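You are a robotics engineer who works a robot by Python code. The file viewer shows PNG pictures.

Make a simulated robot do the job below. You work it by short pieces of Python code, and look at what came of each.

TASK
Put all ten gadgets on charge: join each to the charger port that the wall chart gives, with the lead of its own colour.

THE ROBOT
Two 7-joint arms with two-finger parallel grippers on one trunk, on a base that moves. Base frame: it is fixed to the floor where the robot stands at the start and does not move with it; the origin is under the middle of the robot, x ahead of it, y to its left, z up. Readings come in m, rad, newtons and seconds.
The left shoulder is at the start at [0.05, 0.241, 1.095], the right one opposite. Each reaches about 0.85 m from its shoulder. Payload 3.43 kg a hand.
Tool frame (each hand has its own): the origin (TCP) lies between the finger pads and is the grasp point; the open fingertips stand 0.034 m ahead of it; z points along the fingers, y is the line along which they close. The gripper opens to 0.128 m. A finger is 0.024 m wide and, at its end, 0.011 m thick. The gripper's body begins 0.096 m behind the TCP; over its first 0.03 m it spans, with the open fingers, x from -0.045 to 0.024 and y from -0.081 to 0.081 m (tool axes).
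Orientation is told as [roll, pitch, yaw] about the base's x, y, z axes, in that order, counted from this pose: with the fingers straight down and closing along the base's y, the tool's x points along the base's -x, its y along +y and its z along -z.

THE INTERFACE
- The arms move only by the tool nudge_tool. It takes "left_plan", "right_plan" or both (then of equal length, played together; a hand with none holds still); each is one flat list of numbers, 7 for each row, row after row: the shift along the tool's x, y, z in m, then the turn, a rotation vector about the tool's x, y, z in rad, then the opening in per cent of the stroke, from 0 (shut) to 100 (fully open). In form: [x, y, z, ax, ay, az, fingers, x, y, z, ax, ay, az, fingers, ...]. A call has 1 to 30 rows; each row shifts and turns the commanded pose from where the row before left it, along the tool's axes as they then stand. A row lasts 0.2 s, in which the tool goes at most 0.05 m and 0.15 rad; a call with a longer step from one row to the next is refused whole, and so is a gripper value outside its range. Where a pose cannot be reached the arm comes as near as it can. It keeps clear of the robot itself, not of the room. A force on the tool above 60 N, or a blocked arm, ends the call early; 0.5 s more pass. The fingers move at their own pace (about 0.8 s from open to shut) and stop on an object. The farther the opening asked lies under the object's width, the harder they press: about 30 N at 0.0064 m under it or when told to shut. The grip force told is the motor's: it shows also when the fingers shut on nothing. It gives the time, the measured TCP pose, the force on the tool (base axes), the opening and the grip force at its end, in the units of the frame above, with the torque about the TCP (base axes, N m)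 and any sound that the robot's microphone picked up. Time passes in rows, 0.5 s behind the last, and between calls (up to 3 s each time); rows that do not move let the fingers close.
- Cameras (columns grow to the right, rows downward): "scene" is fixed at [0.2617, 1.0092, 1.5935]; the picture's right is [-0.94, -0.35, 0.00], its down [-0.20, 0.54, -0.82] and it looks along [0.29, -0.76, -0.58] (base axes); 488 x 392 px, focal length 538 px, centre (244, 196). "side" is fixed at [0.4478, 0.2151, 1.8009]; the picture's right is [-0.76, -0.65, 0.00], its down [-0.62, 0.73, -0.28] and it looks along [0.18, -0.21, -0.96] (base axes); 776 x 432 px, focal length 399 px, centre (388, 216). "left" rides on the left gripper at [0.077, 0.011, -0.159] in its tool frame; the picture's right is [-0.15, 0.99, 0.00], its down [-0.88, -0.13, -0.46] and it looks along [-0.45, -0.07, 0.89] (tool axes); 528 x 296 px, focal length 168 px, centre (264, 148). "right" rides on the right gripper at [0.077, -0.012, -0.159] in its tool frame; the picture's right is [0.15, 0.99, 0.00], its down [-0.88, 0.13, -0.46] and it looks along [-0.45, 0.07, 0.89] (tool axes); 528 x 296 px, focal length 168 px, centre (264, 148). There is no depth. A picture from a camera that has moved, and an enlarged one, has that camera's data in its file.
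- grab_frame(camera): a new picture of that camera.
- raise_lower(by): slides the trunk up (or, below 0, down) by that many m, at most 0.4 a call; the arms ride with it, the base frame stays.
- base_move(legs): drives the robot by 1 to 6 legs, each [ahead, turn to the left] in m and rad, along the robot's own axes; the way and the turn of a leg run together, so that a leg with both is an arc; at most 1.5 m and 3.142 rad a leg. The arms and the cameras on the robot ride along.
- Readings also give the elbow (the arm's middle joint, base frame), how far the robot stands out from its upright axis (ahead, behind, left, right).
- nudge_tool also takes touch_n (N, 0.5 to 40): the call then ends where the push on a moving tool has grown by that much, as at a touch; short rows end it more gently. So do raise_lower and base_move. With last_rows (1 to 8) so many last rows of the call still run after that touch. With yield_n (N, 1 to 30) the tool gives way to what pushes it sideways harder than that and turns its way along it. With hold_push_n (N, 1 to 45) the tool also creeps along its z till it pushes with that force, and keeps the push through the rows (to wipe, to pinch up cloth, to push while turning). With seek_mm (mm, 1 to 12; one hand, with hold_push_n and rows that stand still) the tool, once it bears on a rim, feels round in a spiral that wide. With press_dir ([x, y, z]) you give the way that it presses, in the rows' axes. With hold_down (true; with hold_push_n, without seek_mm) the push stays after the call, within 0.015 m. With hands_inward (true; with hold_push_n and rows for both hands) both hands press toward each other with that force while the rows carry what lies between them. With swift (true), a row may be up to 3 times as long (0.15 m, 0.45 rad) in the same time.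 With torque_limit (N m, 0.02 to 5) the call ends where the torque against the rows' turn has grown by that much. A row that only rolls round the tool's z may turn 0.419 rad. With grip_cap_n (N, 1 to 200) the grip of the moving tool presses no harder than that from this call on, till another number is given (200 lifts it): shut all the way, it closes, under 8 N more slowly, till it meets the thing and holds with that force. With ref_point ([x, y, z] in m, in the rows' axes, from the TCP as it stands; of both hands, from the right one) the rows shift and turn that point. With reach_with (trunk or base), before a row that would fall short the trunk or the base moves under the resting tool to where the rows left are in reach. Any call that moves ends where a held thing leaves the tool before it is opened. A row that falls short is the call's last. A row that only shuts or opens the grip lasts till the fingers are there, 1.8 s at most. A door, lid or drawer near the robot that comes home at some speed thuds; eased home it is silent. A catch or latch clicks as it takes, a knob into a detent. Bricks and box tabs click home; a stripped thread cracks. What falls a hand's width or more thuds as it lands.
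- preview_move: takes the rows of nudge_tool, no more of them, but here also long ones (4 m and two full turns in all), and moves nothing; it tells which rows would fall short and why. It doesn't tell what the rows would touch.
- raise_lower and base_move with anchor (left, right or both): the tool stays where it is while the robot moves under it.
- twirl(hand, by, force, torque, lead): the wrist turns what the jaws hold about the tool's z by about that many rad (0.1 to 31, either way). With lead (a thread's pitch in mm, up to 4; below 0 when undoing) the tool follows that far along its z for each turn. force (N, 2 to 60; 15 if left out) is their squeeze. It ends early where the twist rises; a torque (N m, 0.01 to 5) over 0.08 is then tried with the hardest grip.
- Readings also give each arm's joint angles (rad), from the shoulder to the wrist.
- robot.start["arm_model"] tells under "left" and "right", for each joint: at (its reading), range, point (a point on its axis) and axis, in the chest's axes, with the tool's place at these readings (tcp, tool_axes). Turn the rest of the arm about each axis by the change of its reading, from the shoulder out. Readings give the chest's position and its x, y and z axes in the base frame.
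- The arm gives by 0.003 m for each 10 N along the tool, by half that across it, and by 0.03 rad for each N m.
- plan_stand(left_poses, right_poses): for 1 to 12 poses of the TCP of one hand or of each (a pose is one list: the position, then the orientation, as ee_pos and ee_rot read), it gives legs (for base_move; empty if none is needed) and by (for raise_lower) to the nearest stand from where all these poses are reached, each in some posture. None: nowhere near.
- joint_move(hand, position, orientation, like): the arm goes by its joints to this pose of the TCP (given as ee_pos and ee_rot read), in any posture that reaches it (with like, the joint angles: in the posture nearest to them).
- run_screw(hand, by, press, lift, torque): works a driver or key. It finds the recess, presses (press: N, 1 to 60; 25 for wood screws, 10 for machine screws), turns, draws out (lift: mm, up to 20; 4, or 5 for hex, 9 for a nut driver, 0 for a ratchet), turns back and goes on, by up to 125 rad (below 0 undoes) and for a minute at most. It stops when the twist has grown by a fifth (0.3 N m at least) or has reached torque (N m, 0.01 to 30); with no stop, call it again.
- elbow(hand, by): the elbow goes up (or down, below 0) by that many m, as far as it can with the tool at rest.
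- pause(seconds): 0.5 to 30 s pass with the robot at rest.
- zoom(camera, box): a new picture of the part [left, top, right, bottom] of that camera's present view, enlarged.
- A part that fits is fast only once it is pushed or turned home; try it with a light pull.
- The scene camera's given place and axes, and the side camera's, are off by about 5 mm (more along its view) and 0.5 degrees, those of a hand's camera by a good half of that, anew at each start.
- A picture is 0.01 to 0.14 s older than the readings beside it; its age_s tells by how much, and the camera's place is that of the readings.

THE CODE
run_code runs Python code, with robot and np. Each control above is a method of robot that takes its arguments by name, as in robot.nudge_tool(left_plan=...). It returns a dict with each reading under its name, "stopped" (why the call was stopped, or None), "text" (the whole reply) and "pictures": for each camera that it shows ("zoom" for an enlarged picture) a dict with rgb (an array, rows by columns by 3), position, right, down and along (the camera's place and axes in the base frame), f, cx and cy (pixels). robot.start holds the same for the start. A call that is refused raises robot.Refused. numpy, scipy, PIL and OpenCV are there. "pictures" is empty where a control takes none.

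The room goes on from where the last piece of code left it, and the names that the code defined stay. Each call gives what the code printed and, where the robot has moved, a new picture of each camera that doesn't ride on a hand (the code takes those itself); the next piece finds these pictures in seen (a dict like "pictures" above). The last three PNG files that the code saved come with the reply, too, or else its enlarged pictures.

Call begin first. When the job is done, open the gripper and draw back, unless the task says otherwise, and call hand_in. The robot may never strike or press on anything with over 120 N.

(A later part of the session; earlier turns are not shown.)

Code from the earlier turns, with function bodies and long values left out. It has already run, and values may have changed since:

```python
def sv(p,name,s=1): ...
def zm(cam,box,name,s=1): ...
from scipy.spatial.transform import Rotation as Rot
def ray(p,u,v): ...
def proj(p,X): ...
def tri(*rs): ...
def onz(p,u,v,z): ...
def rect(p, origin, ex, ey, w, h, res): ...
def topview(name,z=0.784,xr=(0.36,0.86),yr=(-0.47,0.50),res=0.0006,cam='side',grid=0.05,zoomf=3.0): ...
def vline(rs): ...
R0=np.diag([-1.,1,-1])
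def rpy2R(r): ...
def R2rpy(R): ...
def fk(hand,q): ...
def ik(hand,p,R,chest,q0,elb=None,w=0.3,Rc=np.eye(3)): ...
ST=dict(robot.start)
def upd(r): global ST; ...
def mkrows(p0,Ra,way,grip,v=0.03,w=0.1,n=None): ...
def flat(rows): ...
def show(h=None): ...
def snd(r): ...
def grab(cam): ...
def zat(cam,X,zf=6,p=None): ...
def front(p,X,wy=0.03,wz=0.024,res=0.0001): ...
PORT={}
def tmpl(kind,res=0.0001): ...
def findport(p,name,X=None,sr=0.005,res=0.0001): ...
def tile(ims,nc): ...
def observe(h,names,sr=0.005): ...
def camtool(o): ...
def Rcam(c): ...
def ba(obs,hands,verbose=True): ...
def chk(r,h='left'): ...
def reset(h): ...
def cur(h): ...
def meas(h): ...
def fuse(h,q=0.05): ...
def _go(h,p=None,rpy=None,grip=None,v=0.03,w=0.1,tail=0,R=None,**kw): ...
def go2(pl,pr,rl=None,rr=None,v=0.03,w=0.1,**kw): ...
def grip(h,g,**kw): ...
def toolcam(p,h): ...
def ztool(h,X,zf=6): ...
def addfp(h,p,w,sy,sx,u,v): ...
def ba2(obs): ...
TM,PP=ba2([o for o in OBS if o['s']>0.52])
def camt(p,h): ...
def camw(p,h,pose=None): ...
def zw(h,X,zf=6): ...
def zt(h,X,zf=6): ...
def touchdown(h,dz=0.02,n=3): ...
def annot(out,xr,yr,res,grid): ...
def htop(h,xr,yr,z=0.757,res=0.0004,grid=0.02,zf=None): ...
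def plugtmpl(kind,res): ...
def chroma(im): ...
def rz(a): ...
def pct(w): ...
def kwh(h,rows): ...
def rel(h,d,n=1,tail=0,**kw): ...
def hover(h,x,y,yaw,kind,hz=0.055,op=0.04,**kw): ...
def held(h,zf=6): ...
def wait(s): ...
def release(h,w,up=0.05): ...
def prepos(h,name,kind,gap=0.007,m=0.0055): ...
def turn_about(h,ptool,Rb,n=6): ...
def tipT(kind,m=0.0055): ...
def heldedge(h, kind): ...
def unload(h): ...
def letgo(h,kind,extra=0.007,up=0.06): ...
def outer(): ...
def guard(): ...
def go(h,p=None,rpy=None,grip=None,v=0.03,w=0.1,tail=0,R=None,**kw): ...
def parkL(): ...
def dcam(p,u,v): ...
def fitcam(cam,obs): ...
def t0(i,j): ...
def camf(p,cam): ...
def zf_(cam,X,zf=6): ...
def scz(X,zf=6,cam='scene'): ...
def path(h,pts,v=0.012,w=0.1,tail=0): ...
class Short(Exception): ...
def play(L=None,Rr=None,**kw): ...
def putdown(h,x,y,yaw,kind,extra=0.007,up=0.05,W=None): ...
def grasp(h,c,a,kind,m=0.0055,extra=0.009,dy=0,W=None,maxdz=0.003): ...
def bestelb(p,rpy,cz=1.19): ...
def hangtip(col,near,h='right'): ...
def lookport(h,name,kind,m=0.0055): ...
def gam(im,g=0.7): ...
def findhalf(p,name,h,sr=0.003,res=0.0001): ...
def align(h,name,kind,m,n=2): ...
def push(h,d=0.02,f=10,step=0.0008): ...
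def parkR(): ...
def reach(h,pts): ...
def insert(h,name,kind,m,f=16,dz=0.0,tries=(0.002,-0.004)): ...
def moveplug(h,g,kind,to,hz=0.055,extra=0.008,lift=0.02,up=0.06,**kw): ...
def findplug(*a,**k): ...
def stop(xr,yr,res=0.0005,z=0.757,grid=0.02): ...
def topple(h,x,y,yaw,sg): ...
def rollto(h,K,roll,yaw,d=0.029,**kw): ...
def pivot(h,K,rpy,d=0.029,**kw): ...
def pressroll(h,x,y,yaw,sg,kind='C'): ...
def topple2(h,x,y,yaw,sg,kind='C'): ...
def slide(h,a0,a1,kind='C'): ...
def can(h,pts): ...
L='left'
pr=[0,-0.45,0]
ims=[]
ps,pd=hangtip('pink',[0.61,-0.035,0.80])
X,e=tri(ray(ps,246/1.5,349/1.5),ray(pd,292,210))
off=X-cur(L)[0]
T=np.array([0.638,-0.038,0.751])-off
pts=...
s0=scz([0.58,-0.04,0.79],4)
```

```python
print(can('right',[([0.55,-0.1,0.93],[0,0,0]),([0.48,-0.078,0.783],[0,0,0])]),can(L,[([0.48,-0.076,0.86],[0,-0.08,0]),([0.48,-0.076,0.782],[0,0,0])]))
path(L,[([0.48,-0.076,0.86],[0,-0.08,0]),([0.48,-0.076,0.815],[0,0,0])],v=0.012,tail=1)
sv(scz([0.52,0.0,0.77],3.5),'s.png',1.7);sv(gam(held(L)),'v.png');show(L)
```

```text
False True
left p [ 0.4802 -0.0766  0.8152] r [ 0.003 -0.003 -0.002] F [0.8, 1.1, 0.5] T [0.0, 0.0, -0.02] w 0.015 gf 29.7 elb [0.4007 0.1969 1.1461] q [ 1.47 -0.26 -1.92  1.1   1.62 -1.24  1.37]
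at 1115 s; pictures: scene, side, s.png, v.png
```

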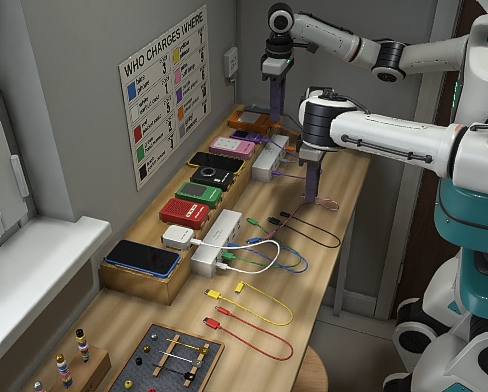

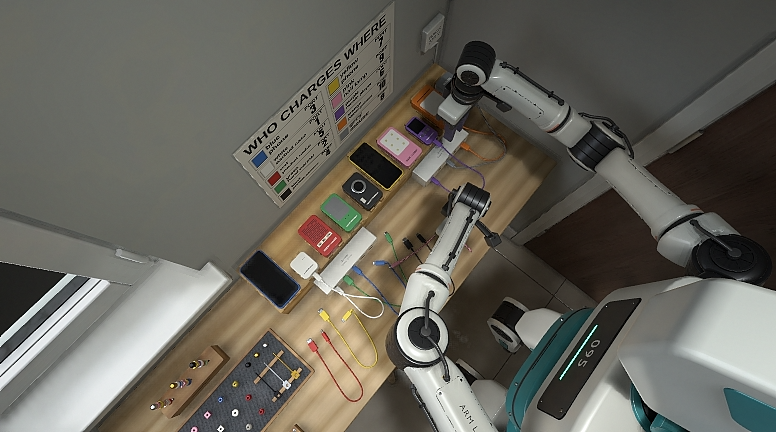

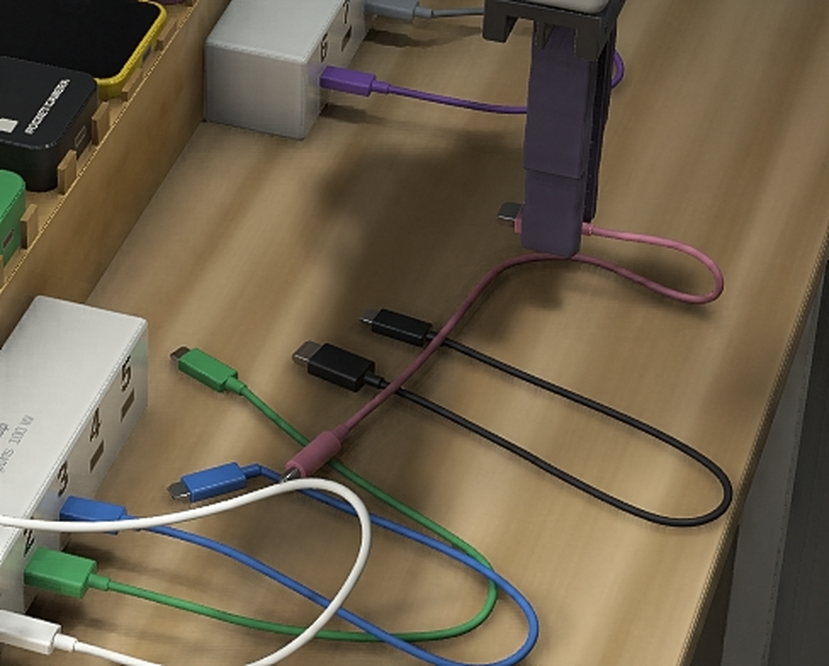

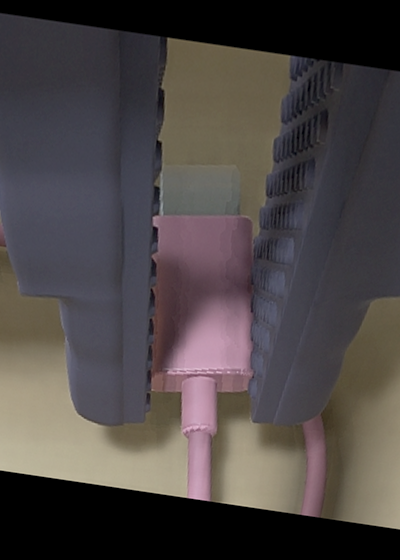

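```python
rel(L,[0,0,0.02],2,tail=1)
sv(gam(htop(L,[0.37,0.60],[-0.18,0.10],res=0.0004,z=0.756)),'top.png');sv(scz([0.48,-0.05,0.77],5),'s.png',1.5);show(L)
```

```text
left p [ 0.4804 -0.0758  0.8355] r [ 0.003 -0.003 -0.002] F [0.4, 0.8, 0.5] T [0.01, 0.01, 0.0] w 0.015 gf 30.1 elb [0.4035 0.1981 1.1634] q [ 1.52 -0.25 -1.91  1.13  1.66 -1.26  1.38]
at 1116 s; pictures: scene, side, top.png, s.png
```

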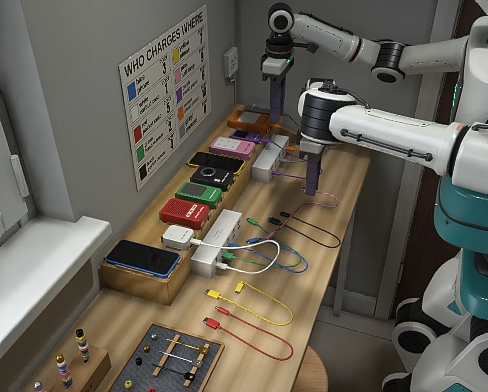

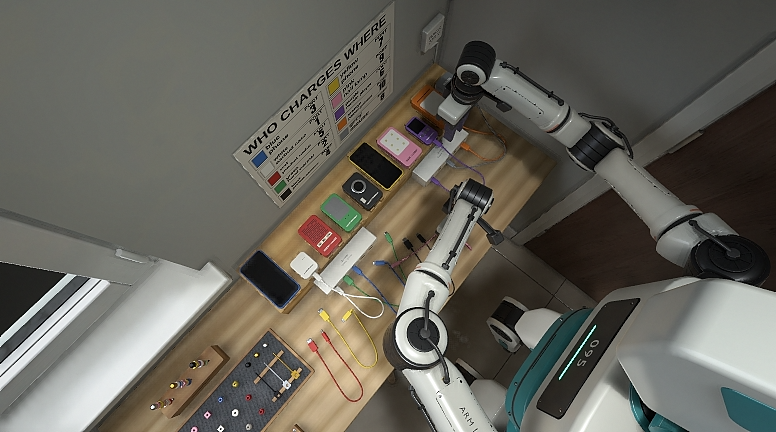

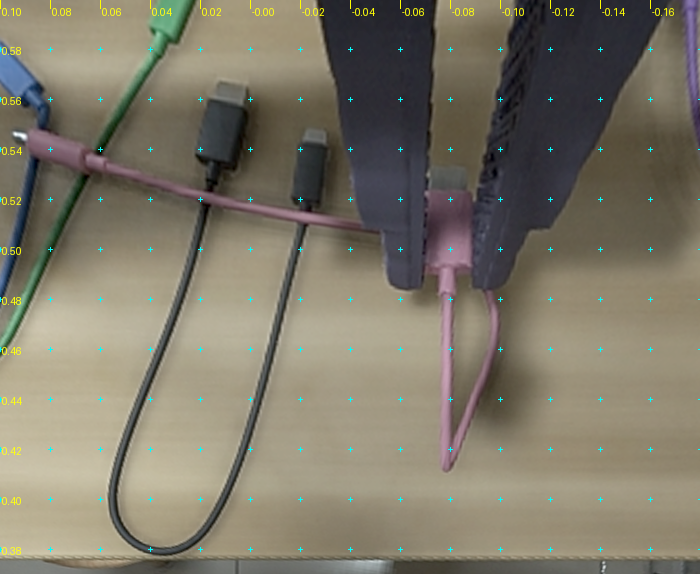

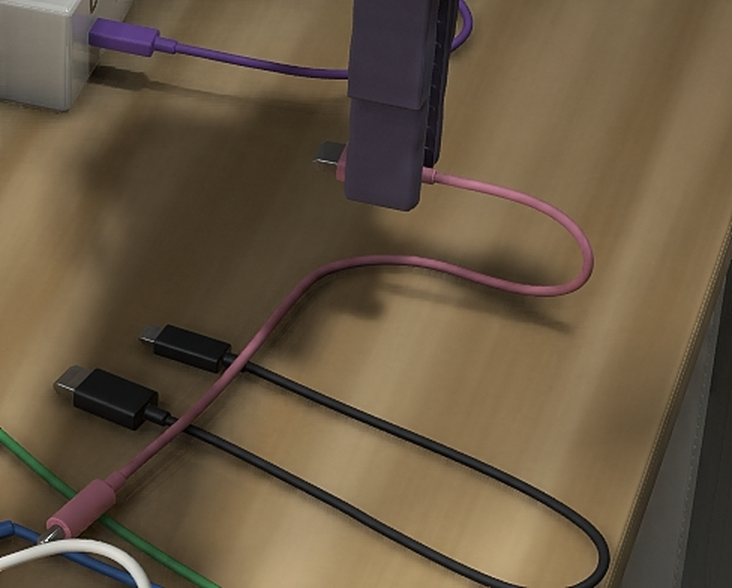

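```python
print(robot.plan_stand(right_poses=[[0.46,-0.052,0.783,0,0,0]]))
path(L,[([0.462,-0.052,0.825],[0,0,0]),([0.46,-0.050,0.803],[0,0,0])],v=0.006,tail=2)
sv(gam(htop(L,[0.37,0.60],[-0.18,0.10],res=0.0004,z=0.756)),'top.png');sv(scz([0.48,-0.05,0.77],5),'s.png',1.5);show(L)
```

```text
{'stopped': None, 'text': 'legs: [[0.0, -1.107], [-0.1677, 0.0], [0.0, 1.107]]\nby: 0.0', 'legs': [[0.0, -1.107], [-0.1677, 0.0], [0.0, 1.107]], 'by': 0.0, 'pictures': {}}
left p [ 0.4583 -0.0503  0.8036] r [-0.002  0.003 -0.002] F [0.2, 0.6, -0.2] T [0.03, 0.02, 0.03] w 0.015 gf 29.7 elb [0.4123 0.2187 1.1567] q [ 1.5  -0.18 -1.98  1.28  1.62 -1.17  1.46]
at 1119 s; pictures: scene, side, top.png, s.png
```

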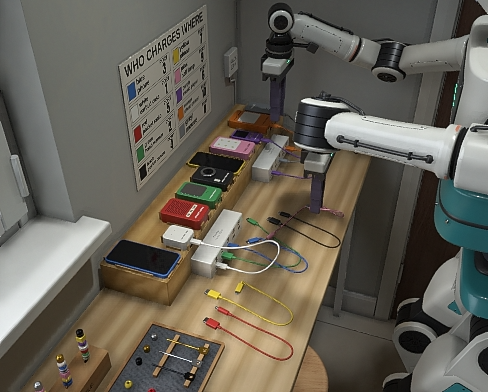

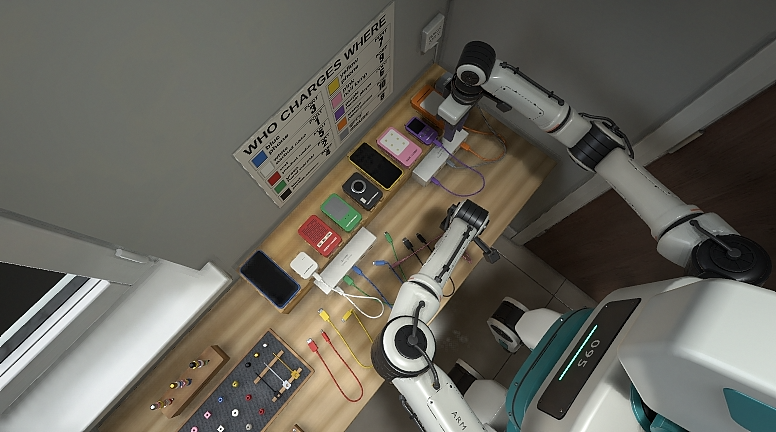

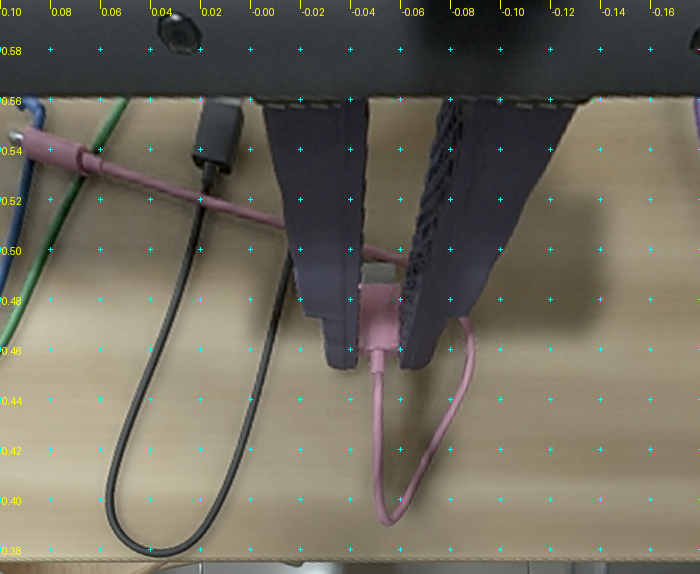

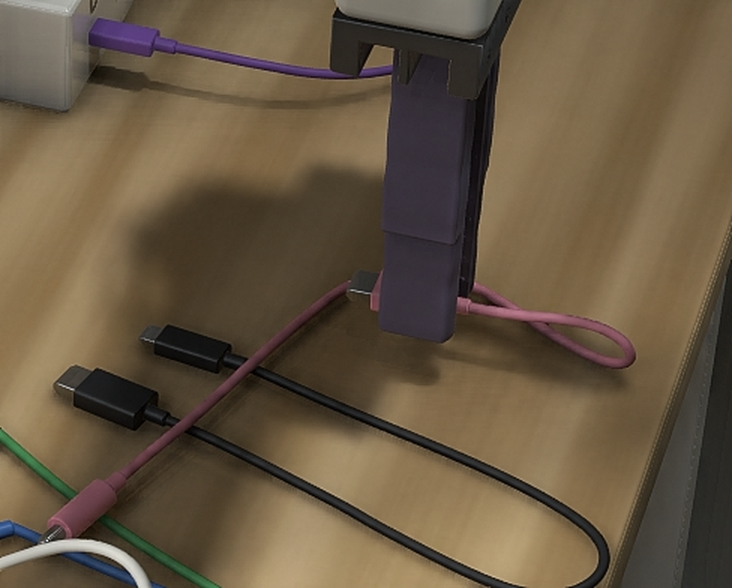

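```python
print([can(L,[([0.5,0.2,0.95],[0,0,0]),([x,0.162,0.783],[0,0,yw])]) for x in(0.44,0.46,0.48) for yw in(-0.5,0,0.5)])
print(robot.plan_stand(right_poses=[[0.532,-0.021,0.783,0,0,0]])['text'])
```

```text
[True, True, True, True, True, True, True, True, True]
legs: []
by: -0.2
at 1119 s; pictures: scene, side
```

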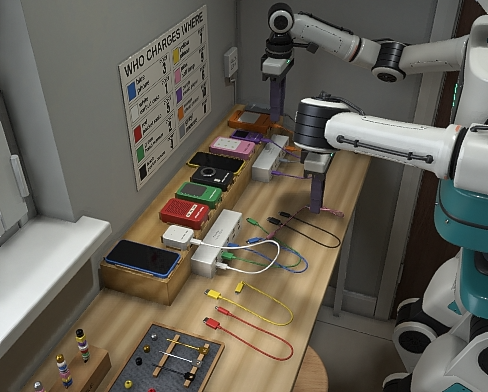

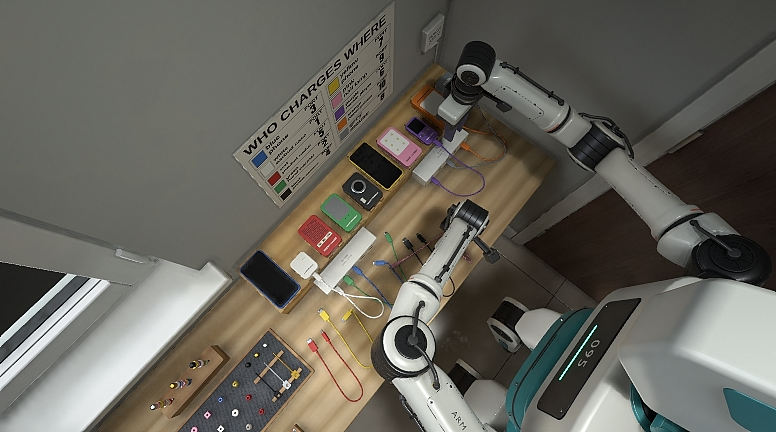

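```python
putdown(L,0.46,-0.048,0.0,'A',extra=0.006,up=0.06)
t0=gam(htop(L,[0.37,0.60],[-0.18,0.10],res=0.0004,z=0.756))
go(L,[0.45,0.02,0.93],[0,0,0]);go(L,[0.42,0.22,0.98],[0,0,0]);parkL()
h='right'
go(h,[0.58,-0.12,0.91],[0,0,0]);go(h,[0.48,-0.05,0.87],[0,0,0])
c,a,v=hover(h,0.465,-0.048,0.0,'A',op=0.04)
sv(t0,'top.png');sv(v,'v.png',1.5);sv(scz([0.48,-0.0,0.77],4),'s.png',1.5);show(h)
```

```text
putdown dz 0.001 True
plug [ 0.4836 -0.0554] -0.34 0.67
right p [ 0.4635 -0.0484  0.8404] r [-0.003  0.005 -0.001] F [0.6, 0.2, 1.2] T [-0.02, 0.0, 0.01] w 0.0397 gf 0.1 elb [ 0.3482 -0.3205  1.0397] q [ 1.01  0.52 -1.25  1.86  1.11 -1.72  1.23]
at 1137 s; pictures: scene, side, top.png, v.png, s.png
```

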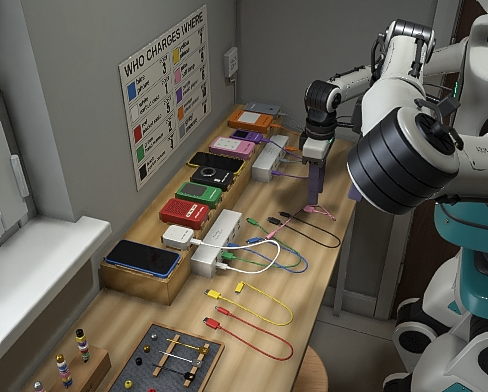

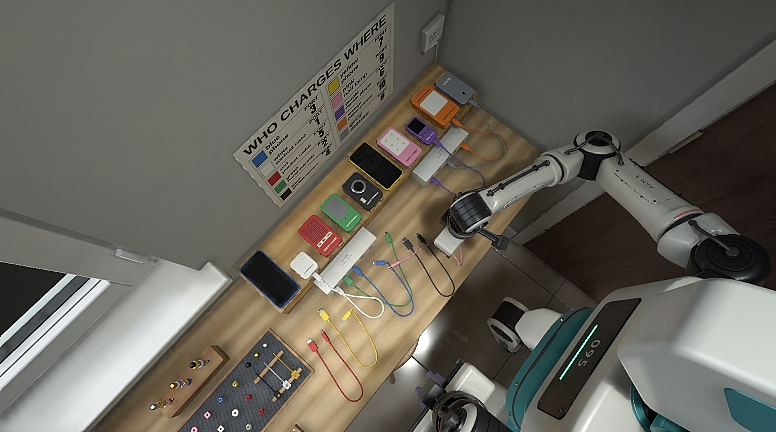

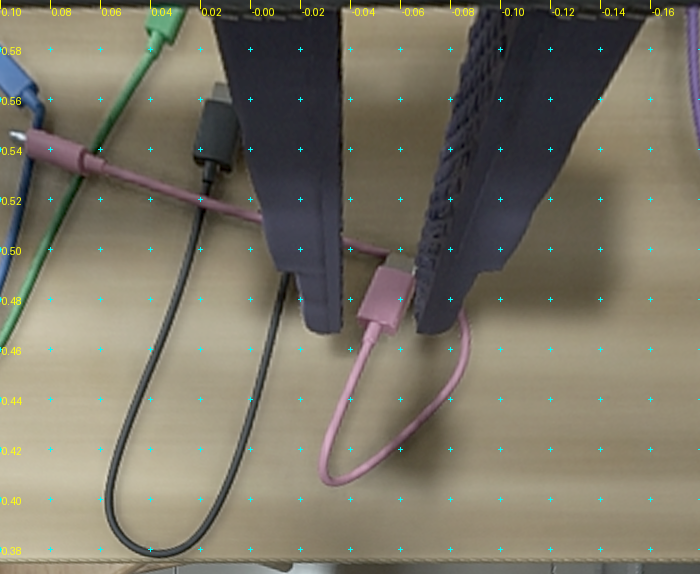

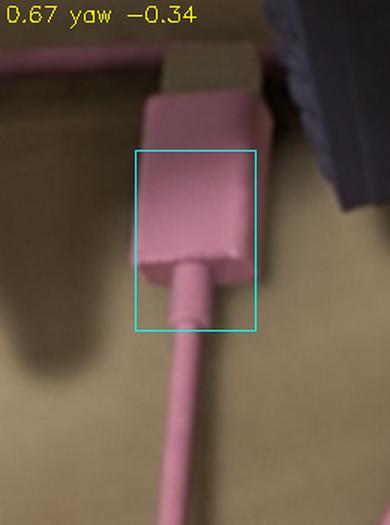

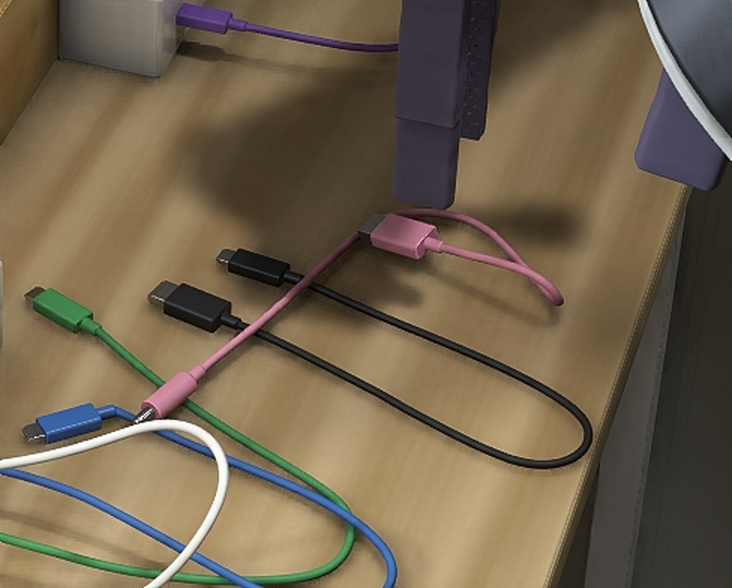

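```python
go(h,[0.465,-0.05,0.845],[0,0,-0.38],tail=2)
ps=zf_('scene',[0.48,-0.055,0.77],6);ph=zw(h,[0.475,-0.055,0.765],4)
sv(ps,'s.png',2);sv(gam(ph['rgb']),'hh.png',2)
```

```text
at 1139 s; pictures: scene, side, s.png, hh.png
```

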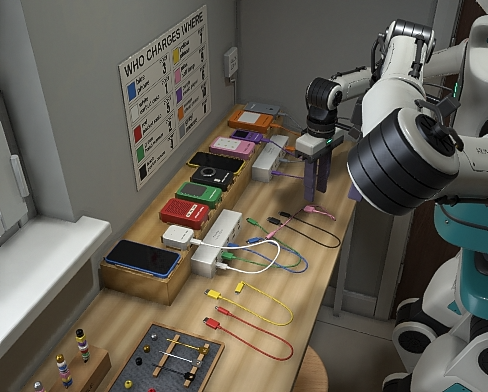

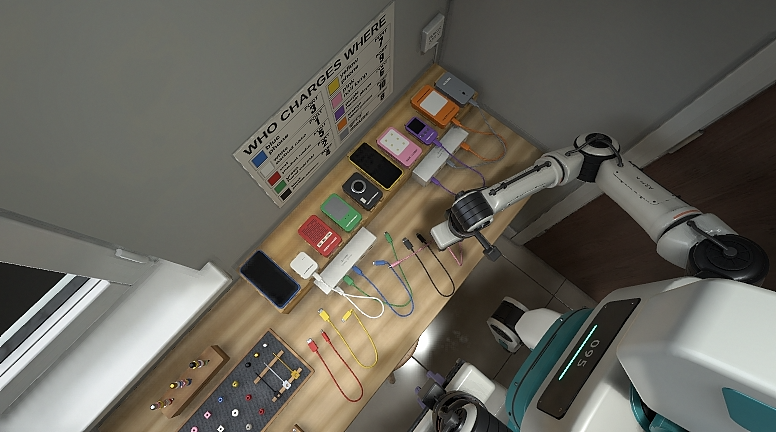

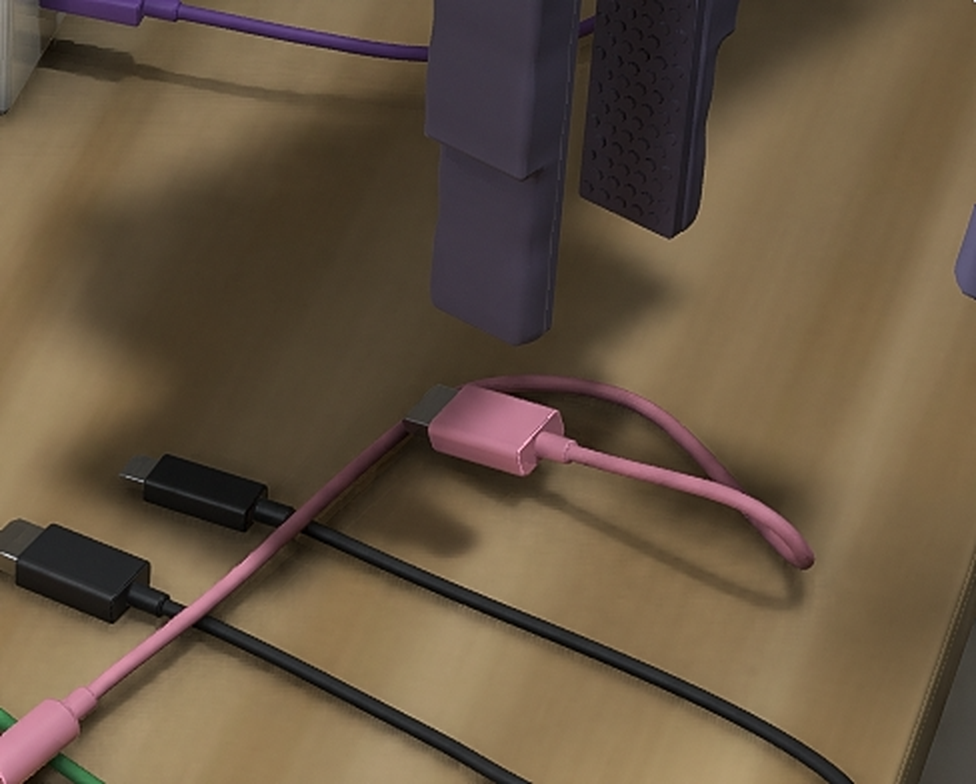

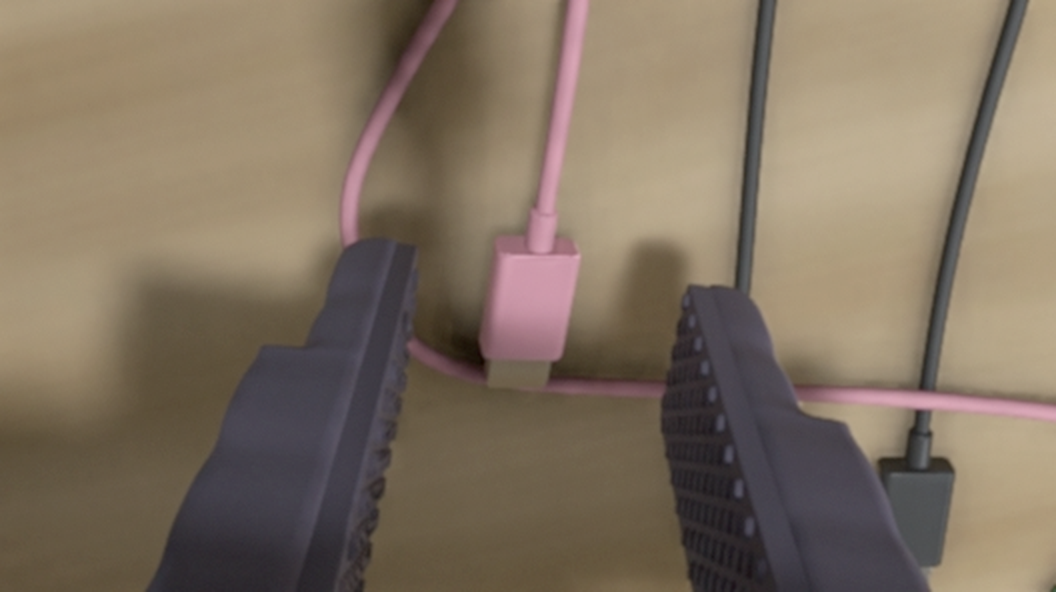

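```python
S_=[(430,428),(462,388),(520,452),(555,409)];H_=[(563,360),(486,358),(579,254),(503,252)]
Q=[]
for s_,h_ in zip(S_,H_):
    X,e=tri(ray(ps,s_[0]/2,s_[1]/2),ray(ph,h_[0]/2,h_[1]/2));Q.append(X);print(X,np.round(e,4))
Q=np.array(Q);ax=(Q[0]+Q[1]-Q[2]-Q[3])/2;sd=(Q[0]+Q[2]-Q[1]-Q[3])/2
print('len',np.linalg.norm(ax),'yaw',np.arctan2(ax[1],ax[0]),'pitch up',np.arcsin(ax[2]/np.linalg.norm(ax)),'w',np.linalg.norm(sd),'roll',np.arcsin(sd[2]/np.linalg.norm(sd)))
```

```text
[ 0.4914 -0.0519  0.7599] [0.0002 0.0002]
[ 0.4878 -0.0666  0.7605] [0.0004 0.0004]
[ 0.4696 -0.0438  0.7648] [0.0003 0.0003]
[ 0.4654 -0.0573  0.7673] [0.0007 0.0007]
len 0.02449526025767049 yaw -0.37602283134765874 pitch up -0.24207520459693857 w 0.014715592598656202 roll -0.10437914490854251
at 1139 s; pictures: none, as the robot has not moved
```

```python
rp=[-0.05,0.24,-0.376];R=rpy2R(rp)
top=(Q[0]+Q[1])/2
P=top-R@np.array([-0.0175,0,0.0343-0.008]);print(P)
assert reach(h,[(P-R@[0,0,0.03],rp),(P,rp)])
go(h,P-R@[0,0,0.03],rp,grip=pct(0.024),v=0.012,tail=2)
r=go(h,P,rp,v=0.002,touch_n=2.5);print(r['stopped'],np.array(ST['right_ee_pos'])-P)
im0=gam(held(h))
grip(h,0);print(ST['right_gripper_width'])
rel(h,[0,0,0.03],4)
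go(h,[0.49,-0.06,0.87],[0,0,-0.2],v=0.01,tail=2)
XS=heldedge(h,'A');print('m',-XS-0.012)
sv(np.hstack([im0,gam(held(h))]),'v.png');sv(scz([0.49,-0.03,0.80],4),'s.png',1.5);sv(scz(cur(h)[0]+[0.01,0,-0.03],6),'s2.png',2);show(h)
```

```text
[ 0.4801 -0.0541  0.7899]
every row is in reach
None [ 0.     -0.0003 -0.0012]
0.0151
m 0.004699999999999999
right p [ 0.4909 -0.0597  0.8704] r [ 0.003 -0.001 -0.199] F [-0.4, 0.0, -0.1] T [-0.01, -0.02, -0.04] w 0.0151 gf 30.3 elb [ 0.3559 -0.3222  1.0542] q [ 1.05  0.52 -1.18  1.81  1.16 -1.77  1.36]
at 1149 s; pictures: scene, side, v.png, s.png, s2.png
```

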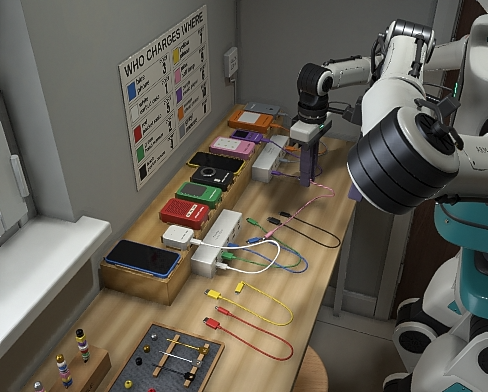

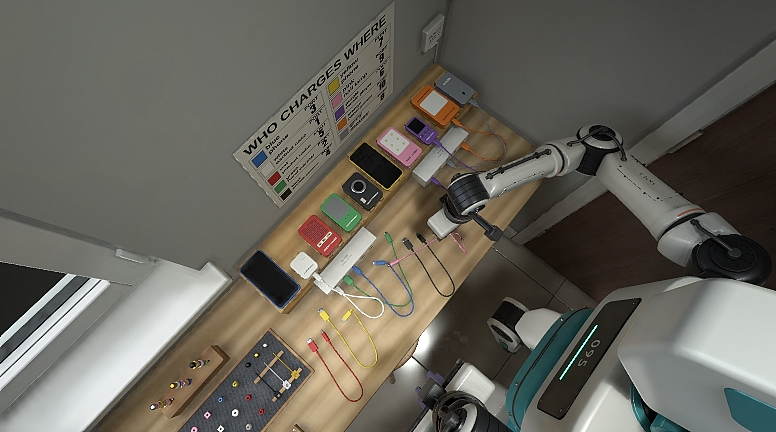

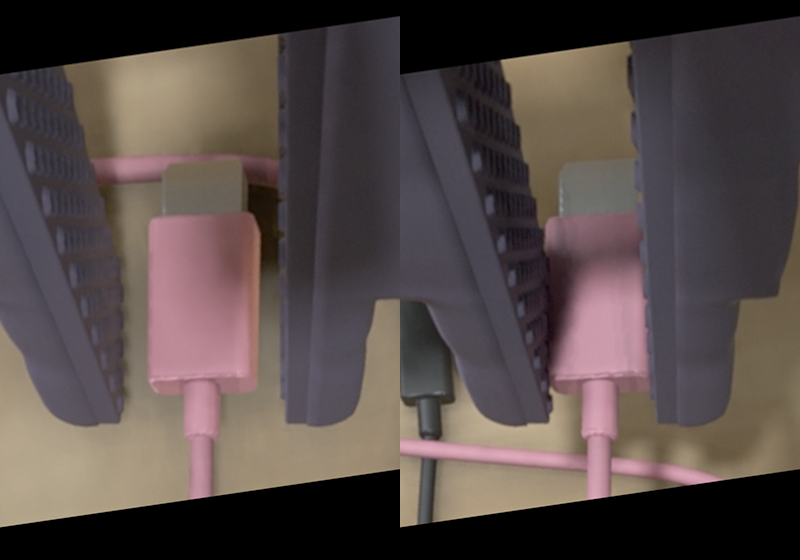

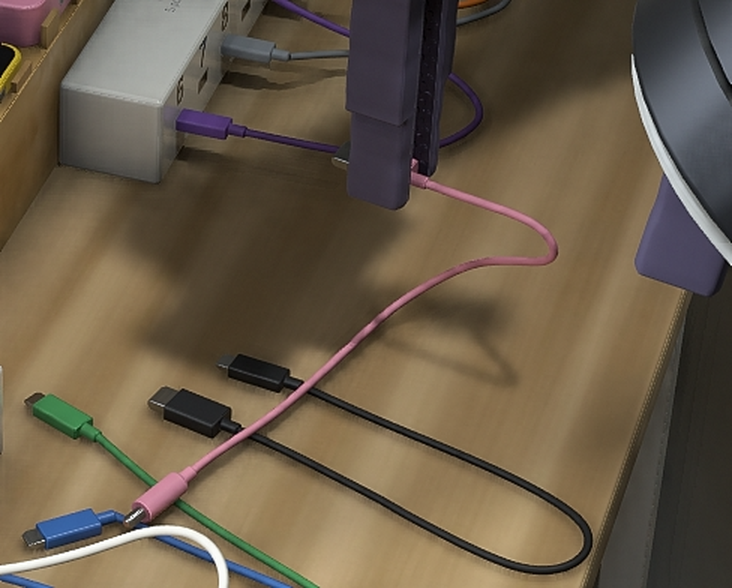

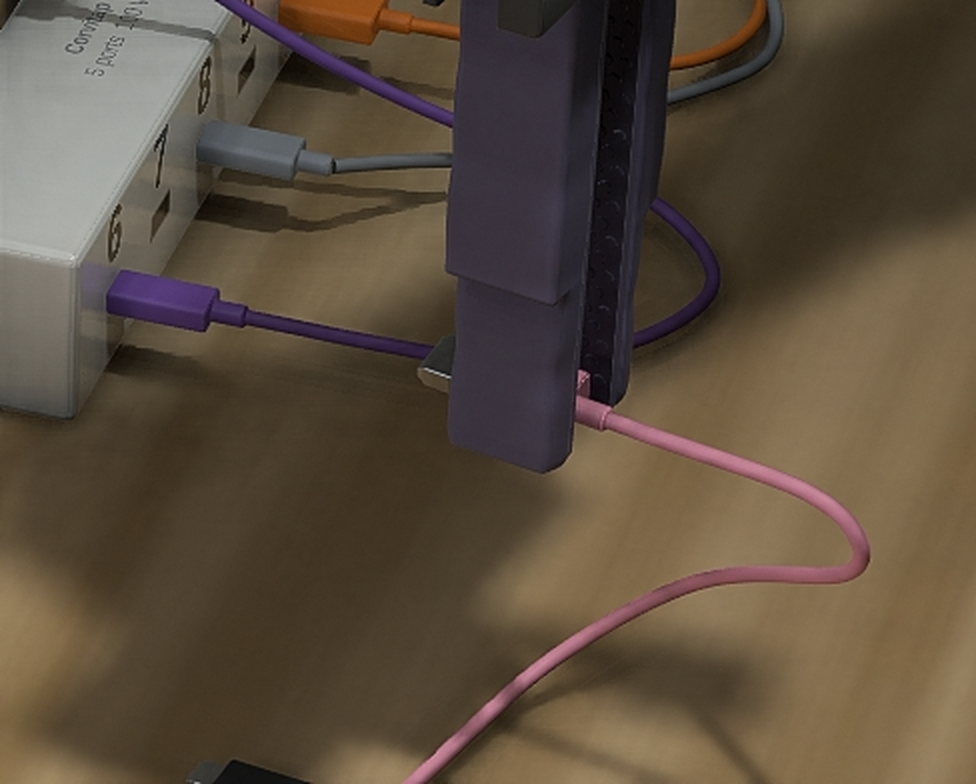

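```python
def heldray(h,i,j):
    P,R=cur(h);o=P+R@TM[h][0];X=P+R@np.array([-0.05+j*0.00015,0.03-i*0.00015,0.0285]);d=X-o;return o,d/np.linalg.norm(d)
ps=zf_('scene',cur(h)[0]+[0.01,0,-0.03],6)
P,R=cur(h)
for nm,s_,h_ in[('metal top FL',(419,367),(160,163)),('collar end',(607,418),(200,433))]:
    X,e=tri(ray(ps,s_[0]/2,s_[1]/2),heldray(h,*h_));print(nm,R.T@(X-P),np.round(e,4))
print('expected tip centre',tipT('A'),'metal top z',tipT('A')[2]-0.00225)
for X in([0.012,0.0075+0.011,0.034],[-0.012,0.0075+0.011,0.034]): print(proj(ps,P+R@np.array(X))*2)
```

```text
metal top FL [-0.0242  0.0058  0.0265] [0.0003 0.0003]
collar end [ 0.0155 -0.0001  0.0283] [0.0005 0.0005]
expected tip centre [-0.026   0.      0.0303] metal top z 0.028050000000000005
[546.587  479.3237]
[440.6787 443.9408]
at 1149 s; pictures: 1635_zoom.png
```

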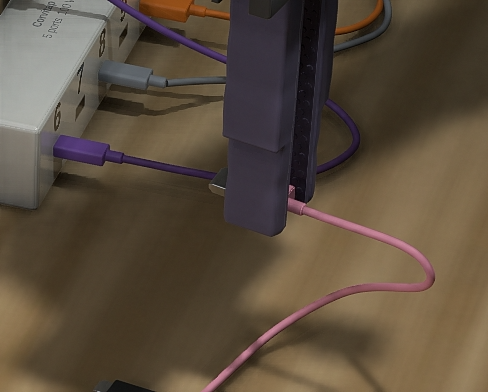

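```python
go(h,[0.54,-0.15,0.93],[0,0,0],v=0.012)
go(h,[0.59,-0.25,0.94],[0,0,0],v=0.012)
s0=scz([0.53,-0.13,0.80],3)
go(h,[0.625,-0.33,0.95],[0,0,0],v=0.012,tail=2)
sv(np.hstack([s0,scz([0.53,-0.13,0.80],3)]),'s.png',1.5);sv(stop([0.37,0.70],[-0.42,0.14],0.0005),'top.png');show(h);print(outer())
```

```text
right p [ 0.625  -0.3291  0.9494] r [ 0.002 -0.001 -0.005] F [0.6, -0.3, -1.2] T [0.0, 0.0, 0.03] w 0.0151 gf 30.1 elb [ 0.3455 -0.3627  1.0853] q [ 1.12  0.66 -0.64  1.14  0.94 -1.94  0.19]
-0.4331
at 1166 s; pictures: scene, side, s.png, top.png
```

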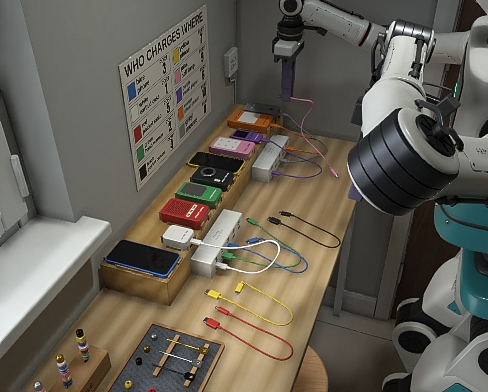

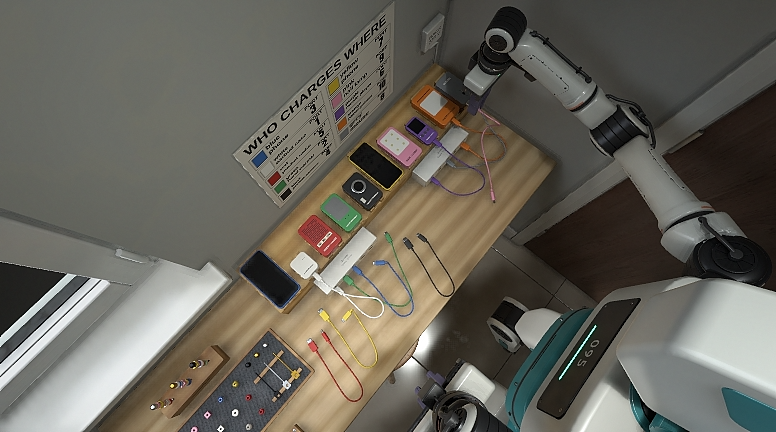

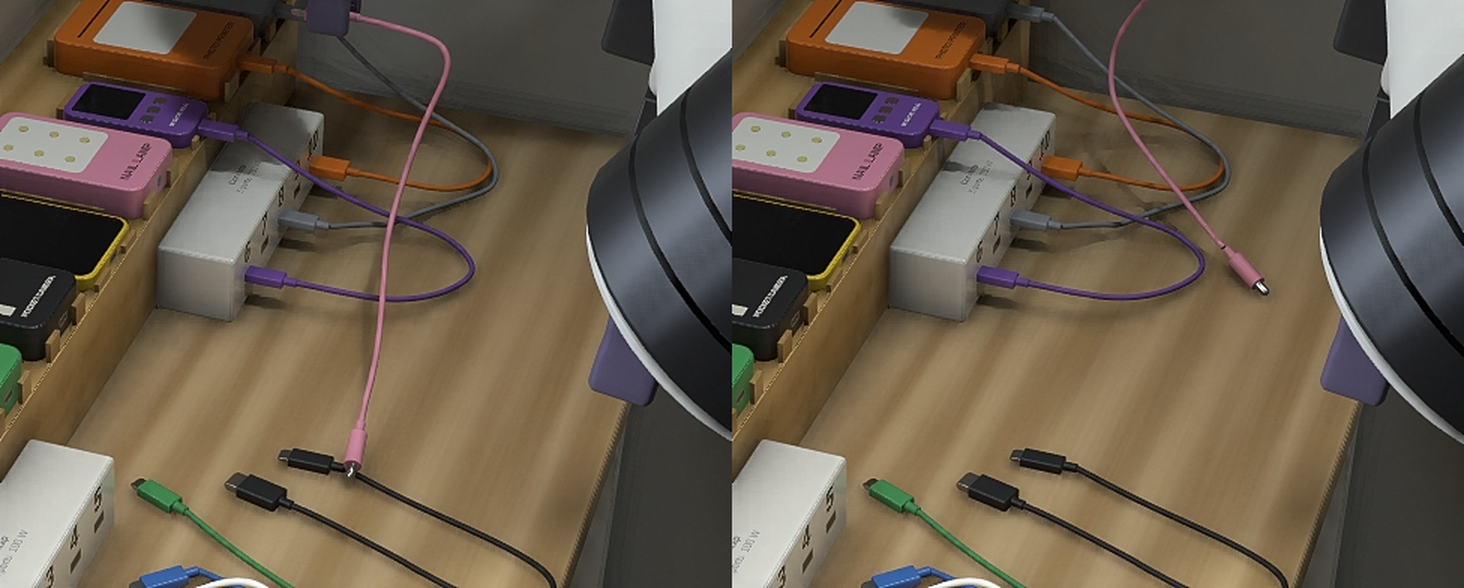

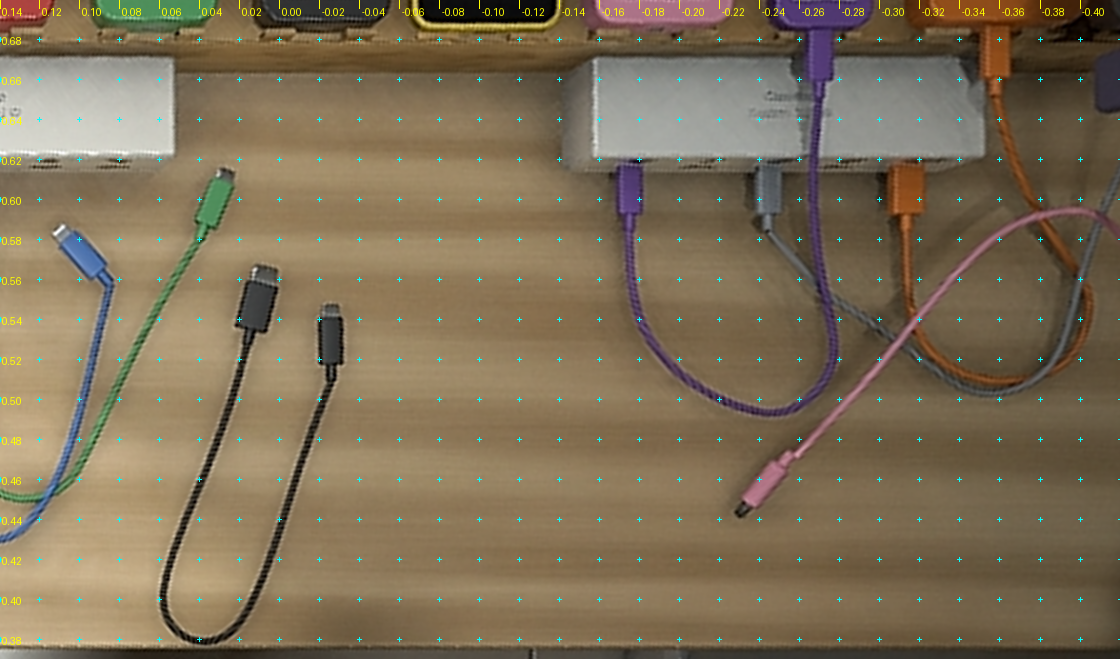

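```python
print([j['range'] for j in robot.start['arm_model']['left']['joints']] if 'joints' in robot.start['arm_model']['left'] else robot.start['arm_model']['left'])
def preposR(name,kind,gap,m,rp): return PORT[name]-[gap,0,0]-rpy2R(rp)@tipT(kind,m)
for roll in(-0.4,-0.6,-0.8,-1.0,-1.2):
    rp=[roll,0,0]
    print(roll,[can(L,[([0.47,0.05,0.95],[0,0,0]),(preposR('pink','B',g,0.006,rp),rp)]) for g in(0.04,0.0,-0.016)])
for yw in(1.4,1.8,2.2,2.6): print(yw,[can(L,[([0.45,0.1,0.95],[0,0,yw/2]),([0.46,y,0.783],[0,0,yw])]) for y in(-0.04,-0.07,-0.09)])
```

```text
{'at': [2.17904, 0.5901, -1.28561, 1.95686, 2.31413, -1.89281, 1.57184], 'range': [[-1.15192, 2.96706], [-0.40143, 2.56563], [-2.56563, 2.56563], [0.03491, 2.51327], [-2.86234, 2.86234], [-2.00713, 2.00713], [-3.00197, 3.00197]], 'point': [[0.05, 0.1767, 0.0], [0.05, 0.2411, 0.0], [0.1134, 0.2929, 0.0442], [0.2669, 0.3977, 0.1579], [0.2817, 0.311, 0.2012], [0.2817, 0.1175, 0.266], [0.2817, 0.1175, 0.211]], 'axis': [[0.0, -1.0, 0.0], [-0.5714, 0.0, 0.8206], [-0.6819, -0.5564, -0.4748], [0.6768, -0.2337, -0.6981], [-0.0002, 0.9482, -0.3177], [-1.0, -0.0002, -0.0001], [-0.0001, 0.0013, 1.0]], 'slides': [False, False, False, False, False, False, False], 'tcp': [0.2817, 0.1172, 0.03], 'tool_axes': [[-1.0, -0.0012, -0.0001], [-0.0012, 1.0, -0.0013], [0.0001, -0.0013, -1.0]]}
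-0.4 [False, False, False]
-0.6 [True, False, False]
-0.8 [True, False, False]
-1.0 [True, False, False]
-1.2 [True, False, False]
1.4 [True, True, True]
1.8 [True, True, False]
2.2 [False, False, False]
2.6 [False, False, False]
at 1169 s; pictures: scene, side
```

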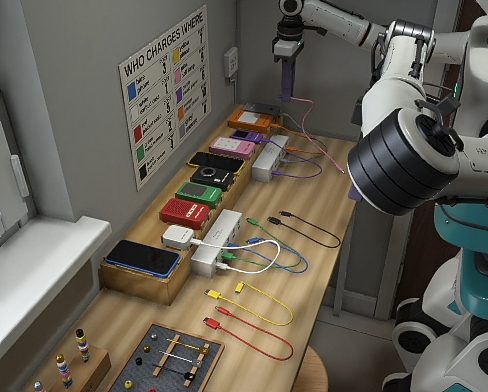

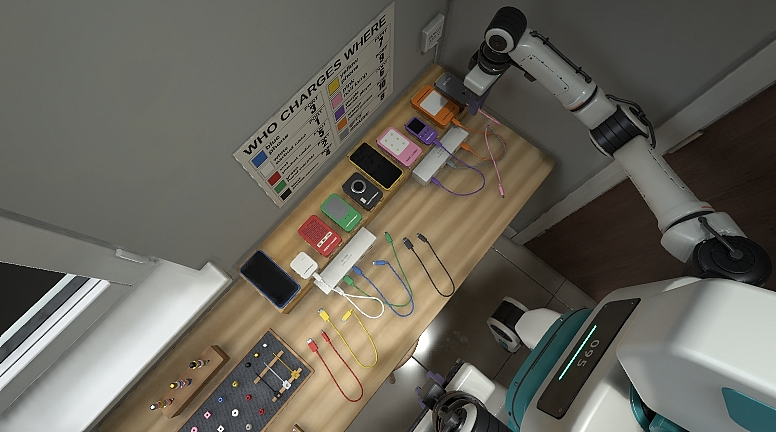

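```python
def why(h,pts):
    p,R=cur(h);return robot.preview_move(**{h+'_plan':flat(mkrows(p,R,[(q,rpy2R(r)) for q,r in pts],0,v=0.5,w=1))})['text'][:330]
for roll in(-0.6,-0.8,-1.0,-1.2):
    rp=[roll,0,0]
    for g in (-0.009,-0.016):
        print(roll,g,why(L,[([0.47,0.05,0.95],[0,0,0]),(preposR('pink','B',g,0.006,rp),rp)]))
print(why(L,[([0.45,0.1,0.95],[0,0,1.1]),([0.46,-0.04,0.783],[0,0,2.2])]))
```

```text
-0.6 -0.009 left hand would fall short: row 2 (row 2: the arm would meet the robot's body; short by 0.04 m and 0.087 rad; no clear posture reaches the last pose from here; it does with the base 0.1 m ahead and 0.0 to the left; it does with the tool turned by [0.0, -0.436, 0.297] rad about the base axes; with reach_with the robot looks for a
-0.6 -0.016 left hand would fall short: row 2 (row 2: the arm is stretched; short by 0.046 m and 0.105 rad; no clear posture reaches the last pose from here; it does with the base 0.1 m ahead and 0.0 to the left; it does with the tool turned by [0.0, -0.436, 0.297] rad about the base axes; with reach_with the robot looks for a place from wh
-0.8 -0.009 left hand would fall short: row 2 (row 2: the arm is stretched; short by 0.02 m and 0.052 rad; the last pose is in reach with the trunk moved by -0.1 m; with reach_with the robot looks for a place from which the rows are in reach)
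-0.8 -0.016 left hand would fall short: row 2 (row 2: the arm would meet the robot's body; short by 0.027 m and 0.07 rad; the last pose is in reach with the trunk moved by -0.15 m; with reach_with the robot looks for a place from which the rows are in reach)
-1.0 -0.009 left hand would fall short: row 2 (row 2: the arm is stretched; short by 0.015 m and 0.052 rad; the last pose is in reach with the trunk moved by -0.05 m; with reach_with the robot looks for a place from which the rows are in reach)
-1.0 -0.016 left hand would fall short: row 2 (row 2: the arm would meet the robot's body; short by 0.021 m and 0.07 rad; the last pose is in reach with the trunk moved by -0.1 m; with reach_with the robot looks for a place from which the rows are in reach)
-1.2 -0.009 left hand would fall short: row 3 (row 3: the arm is stretched; short by 0.021 m and 0.087 rad; the last pose is in reach with the trunk moved by -0.1 m; with reach_with the robot looks for a place from which the rows are in reach)
-1.2 -0.016 left hand would fall short: row 3 (row 3: the arm is stretched; short by 0.027 m and 0.105 rad; the last pose is in reach with the trunk moved by -0.1 m; with reach_with the robot looks for a place from which the rows are in reach)
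left hand would fall short: row 4 (row 4: the arm would meet the robot's body; short by 0.014 m and 0.07 rad; another posture of the arm reaches the last pose; with reach_with the robot looks for a place from which the rows are in reach)
at 1172 s; pictures: scene, side
```

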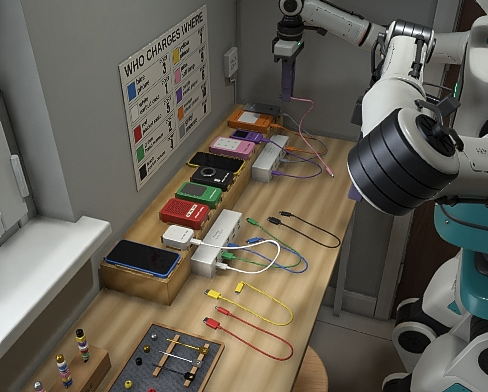

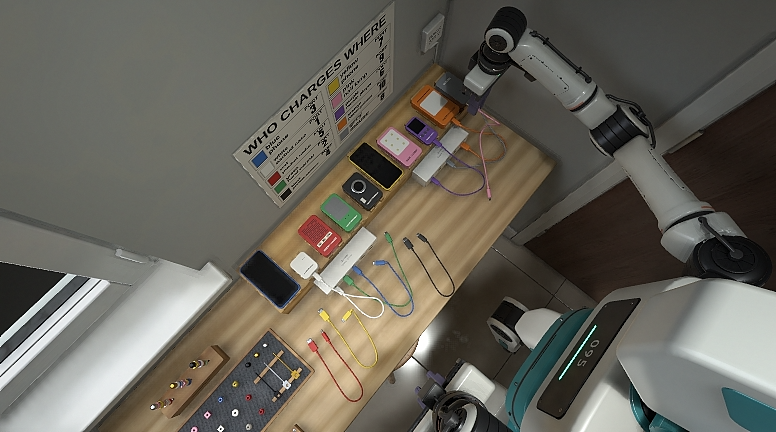

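```python
def RP(roll,pitch): return Rot.from_rotvec([roll,0,0]).as_matrix()@Rot.from_rotvec([0,pitch,0]).as_matrix()@R0
def R2rpy(R): return Rot.from_matrix(R@R0.T).as_euler('xyz')
for pitch in(-0.3,-0.45,-0.6):
    for roll in(-0.4,-0.6,-0.8,-1.0):
        R=RP(roll,pitch);rp=R2rpy(R);K=PORT['pink']+[0.016-0.009-0.016,0,0]
        print(pitch,roll,can(L,[([0.47,0.05,0.95],[0,0,0]),(K-R@[0,0,0.03],rp)]),end=' | ')
    print()
go(h,[0.60,-0.26,0.945],[0,0,-0.5],v=0.012)
go(h,[0.57,-0.22,0.92],[0,0,-0.7],v=0.012,tail=5)
sv(scz([0.50,-0.13,0.80],3),'s.png',1.5);sv(stop([0.37,0.70],[-0.42,0.14],0.0005),'top.png');show(h);print(outer())
```

```text
-0.3 -0.4 False | -0.3 -0.6 True | -0.3 -0.8 True | -0.3 -1.0 True | 
-0.45 -0.4 True | -0.45 -0.6 True | -0.45 -0.8 True | -0.45 -1.0 True | 
-0.6 -0.4 True | -0.6 -0.6 True | -0.6 -0.8 True | -0.6 -1.0 True | 
right p [ 0.5712 -0.22    0.9198] r [ 0.002  0.002 -0.701] F [0.3, 0.6, 0.4] T [0.0, 0.0, -0.01] w 0.0151 gf 29.9 elb [ 0.3303 -0.3727  1.0601] q [ 1.01  0.68 -0.8   1.55  1.11 -1.92  1.32]
-0.4401
at 1182 s; pictures: scene, side, s.png, top.png
```

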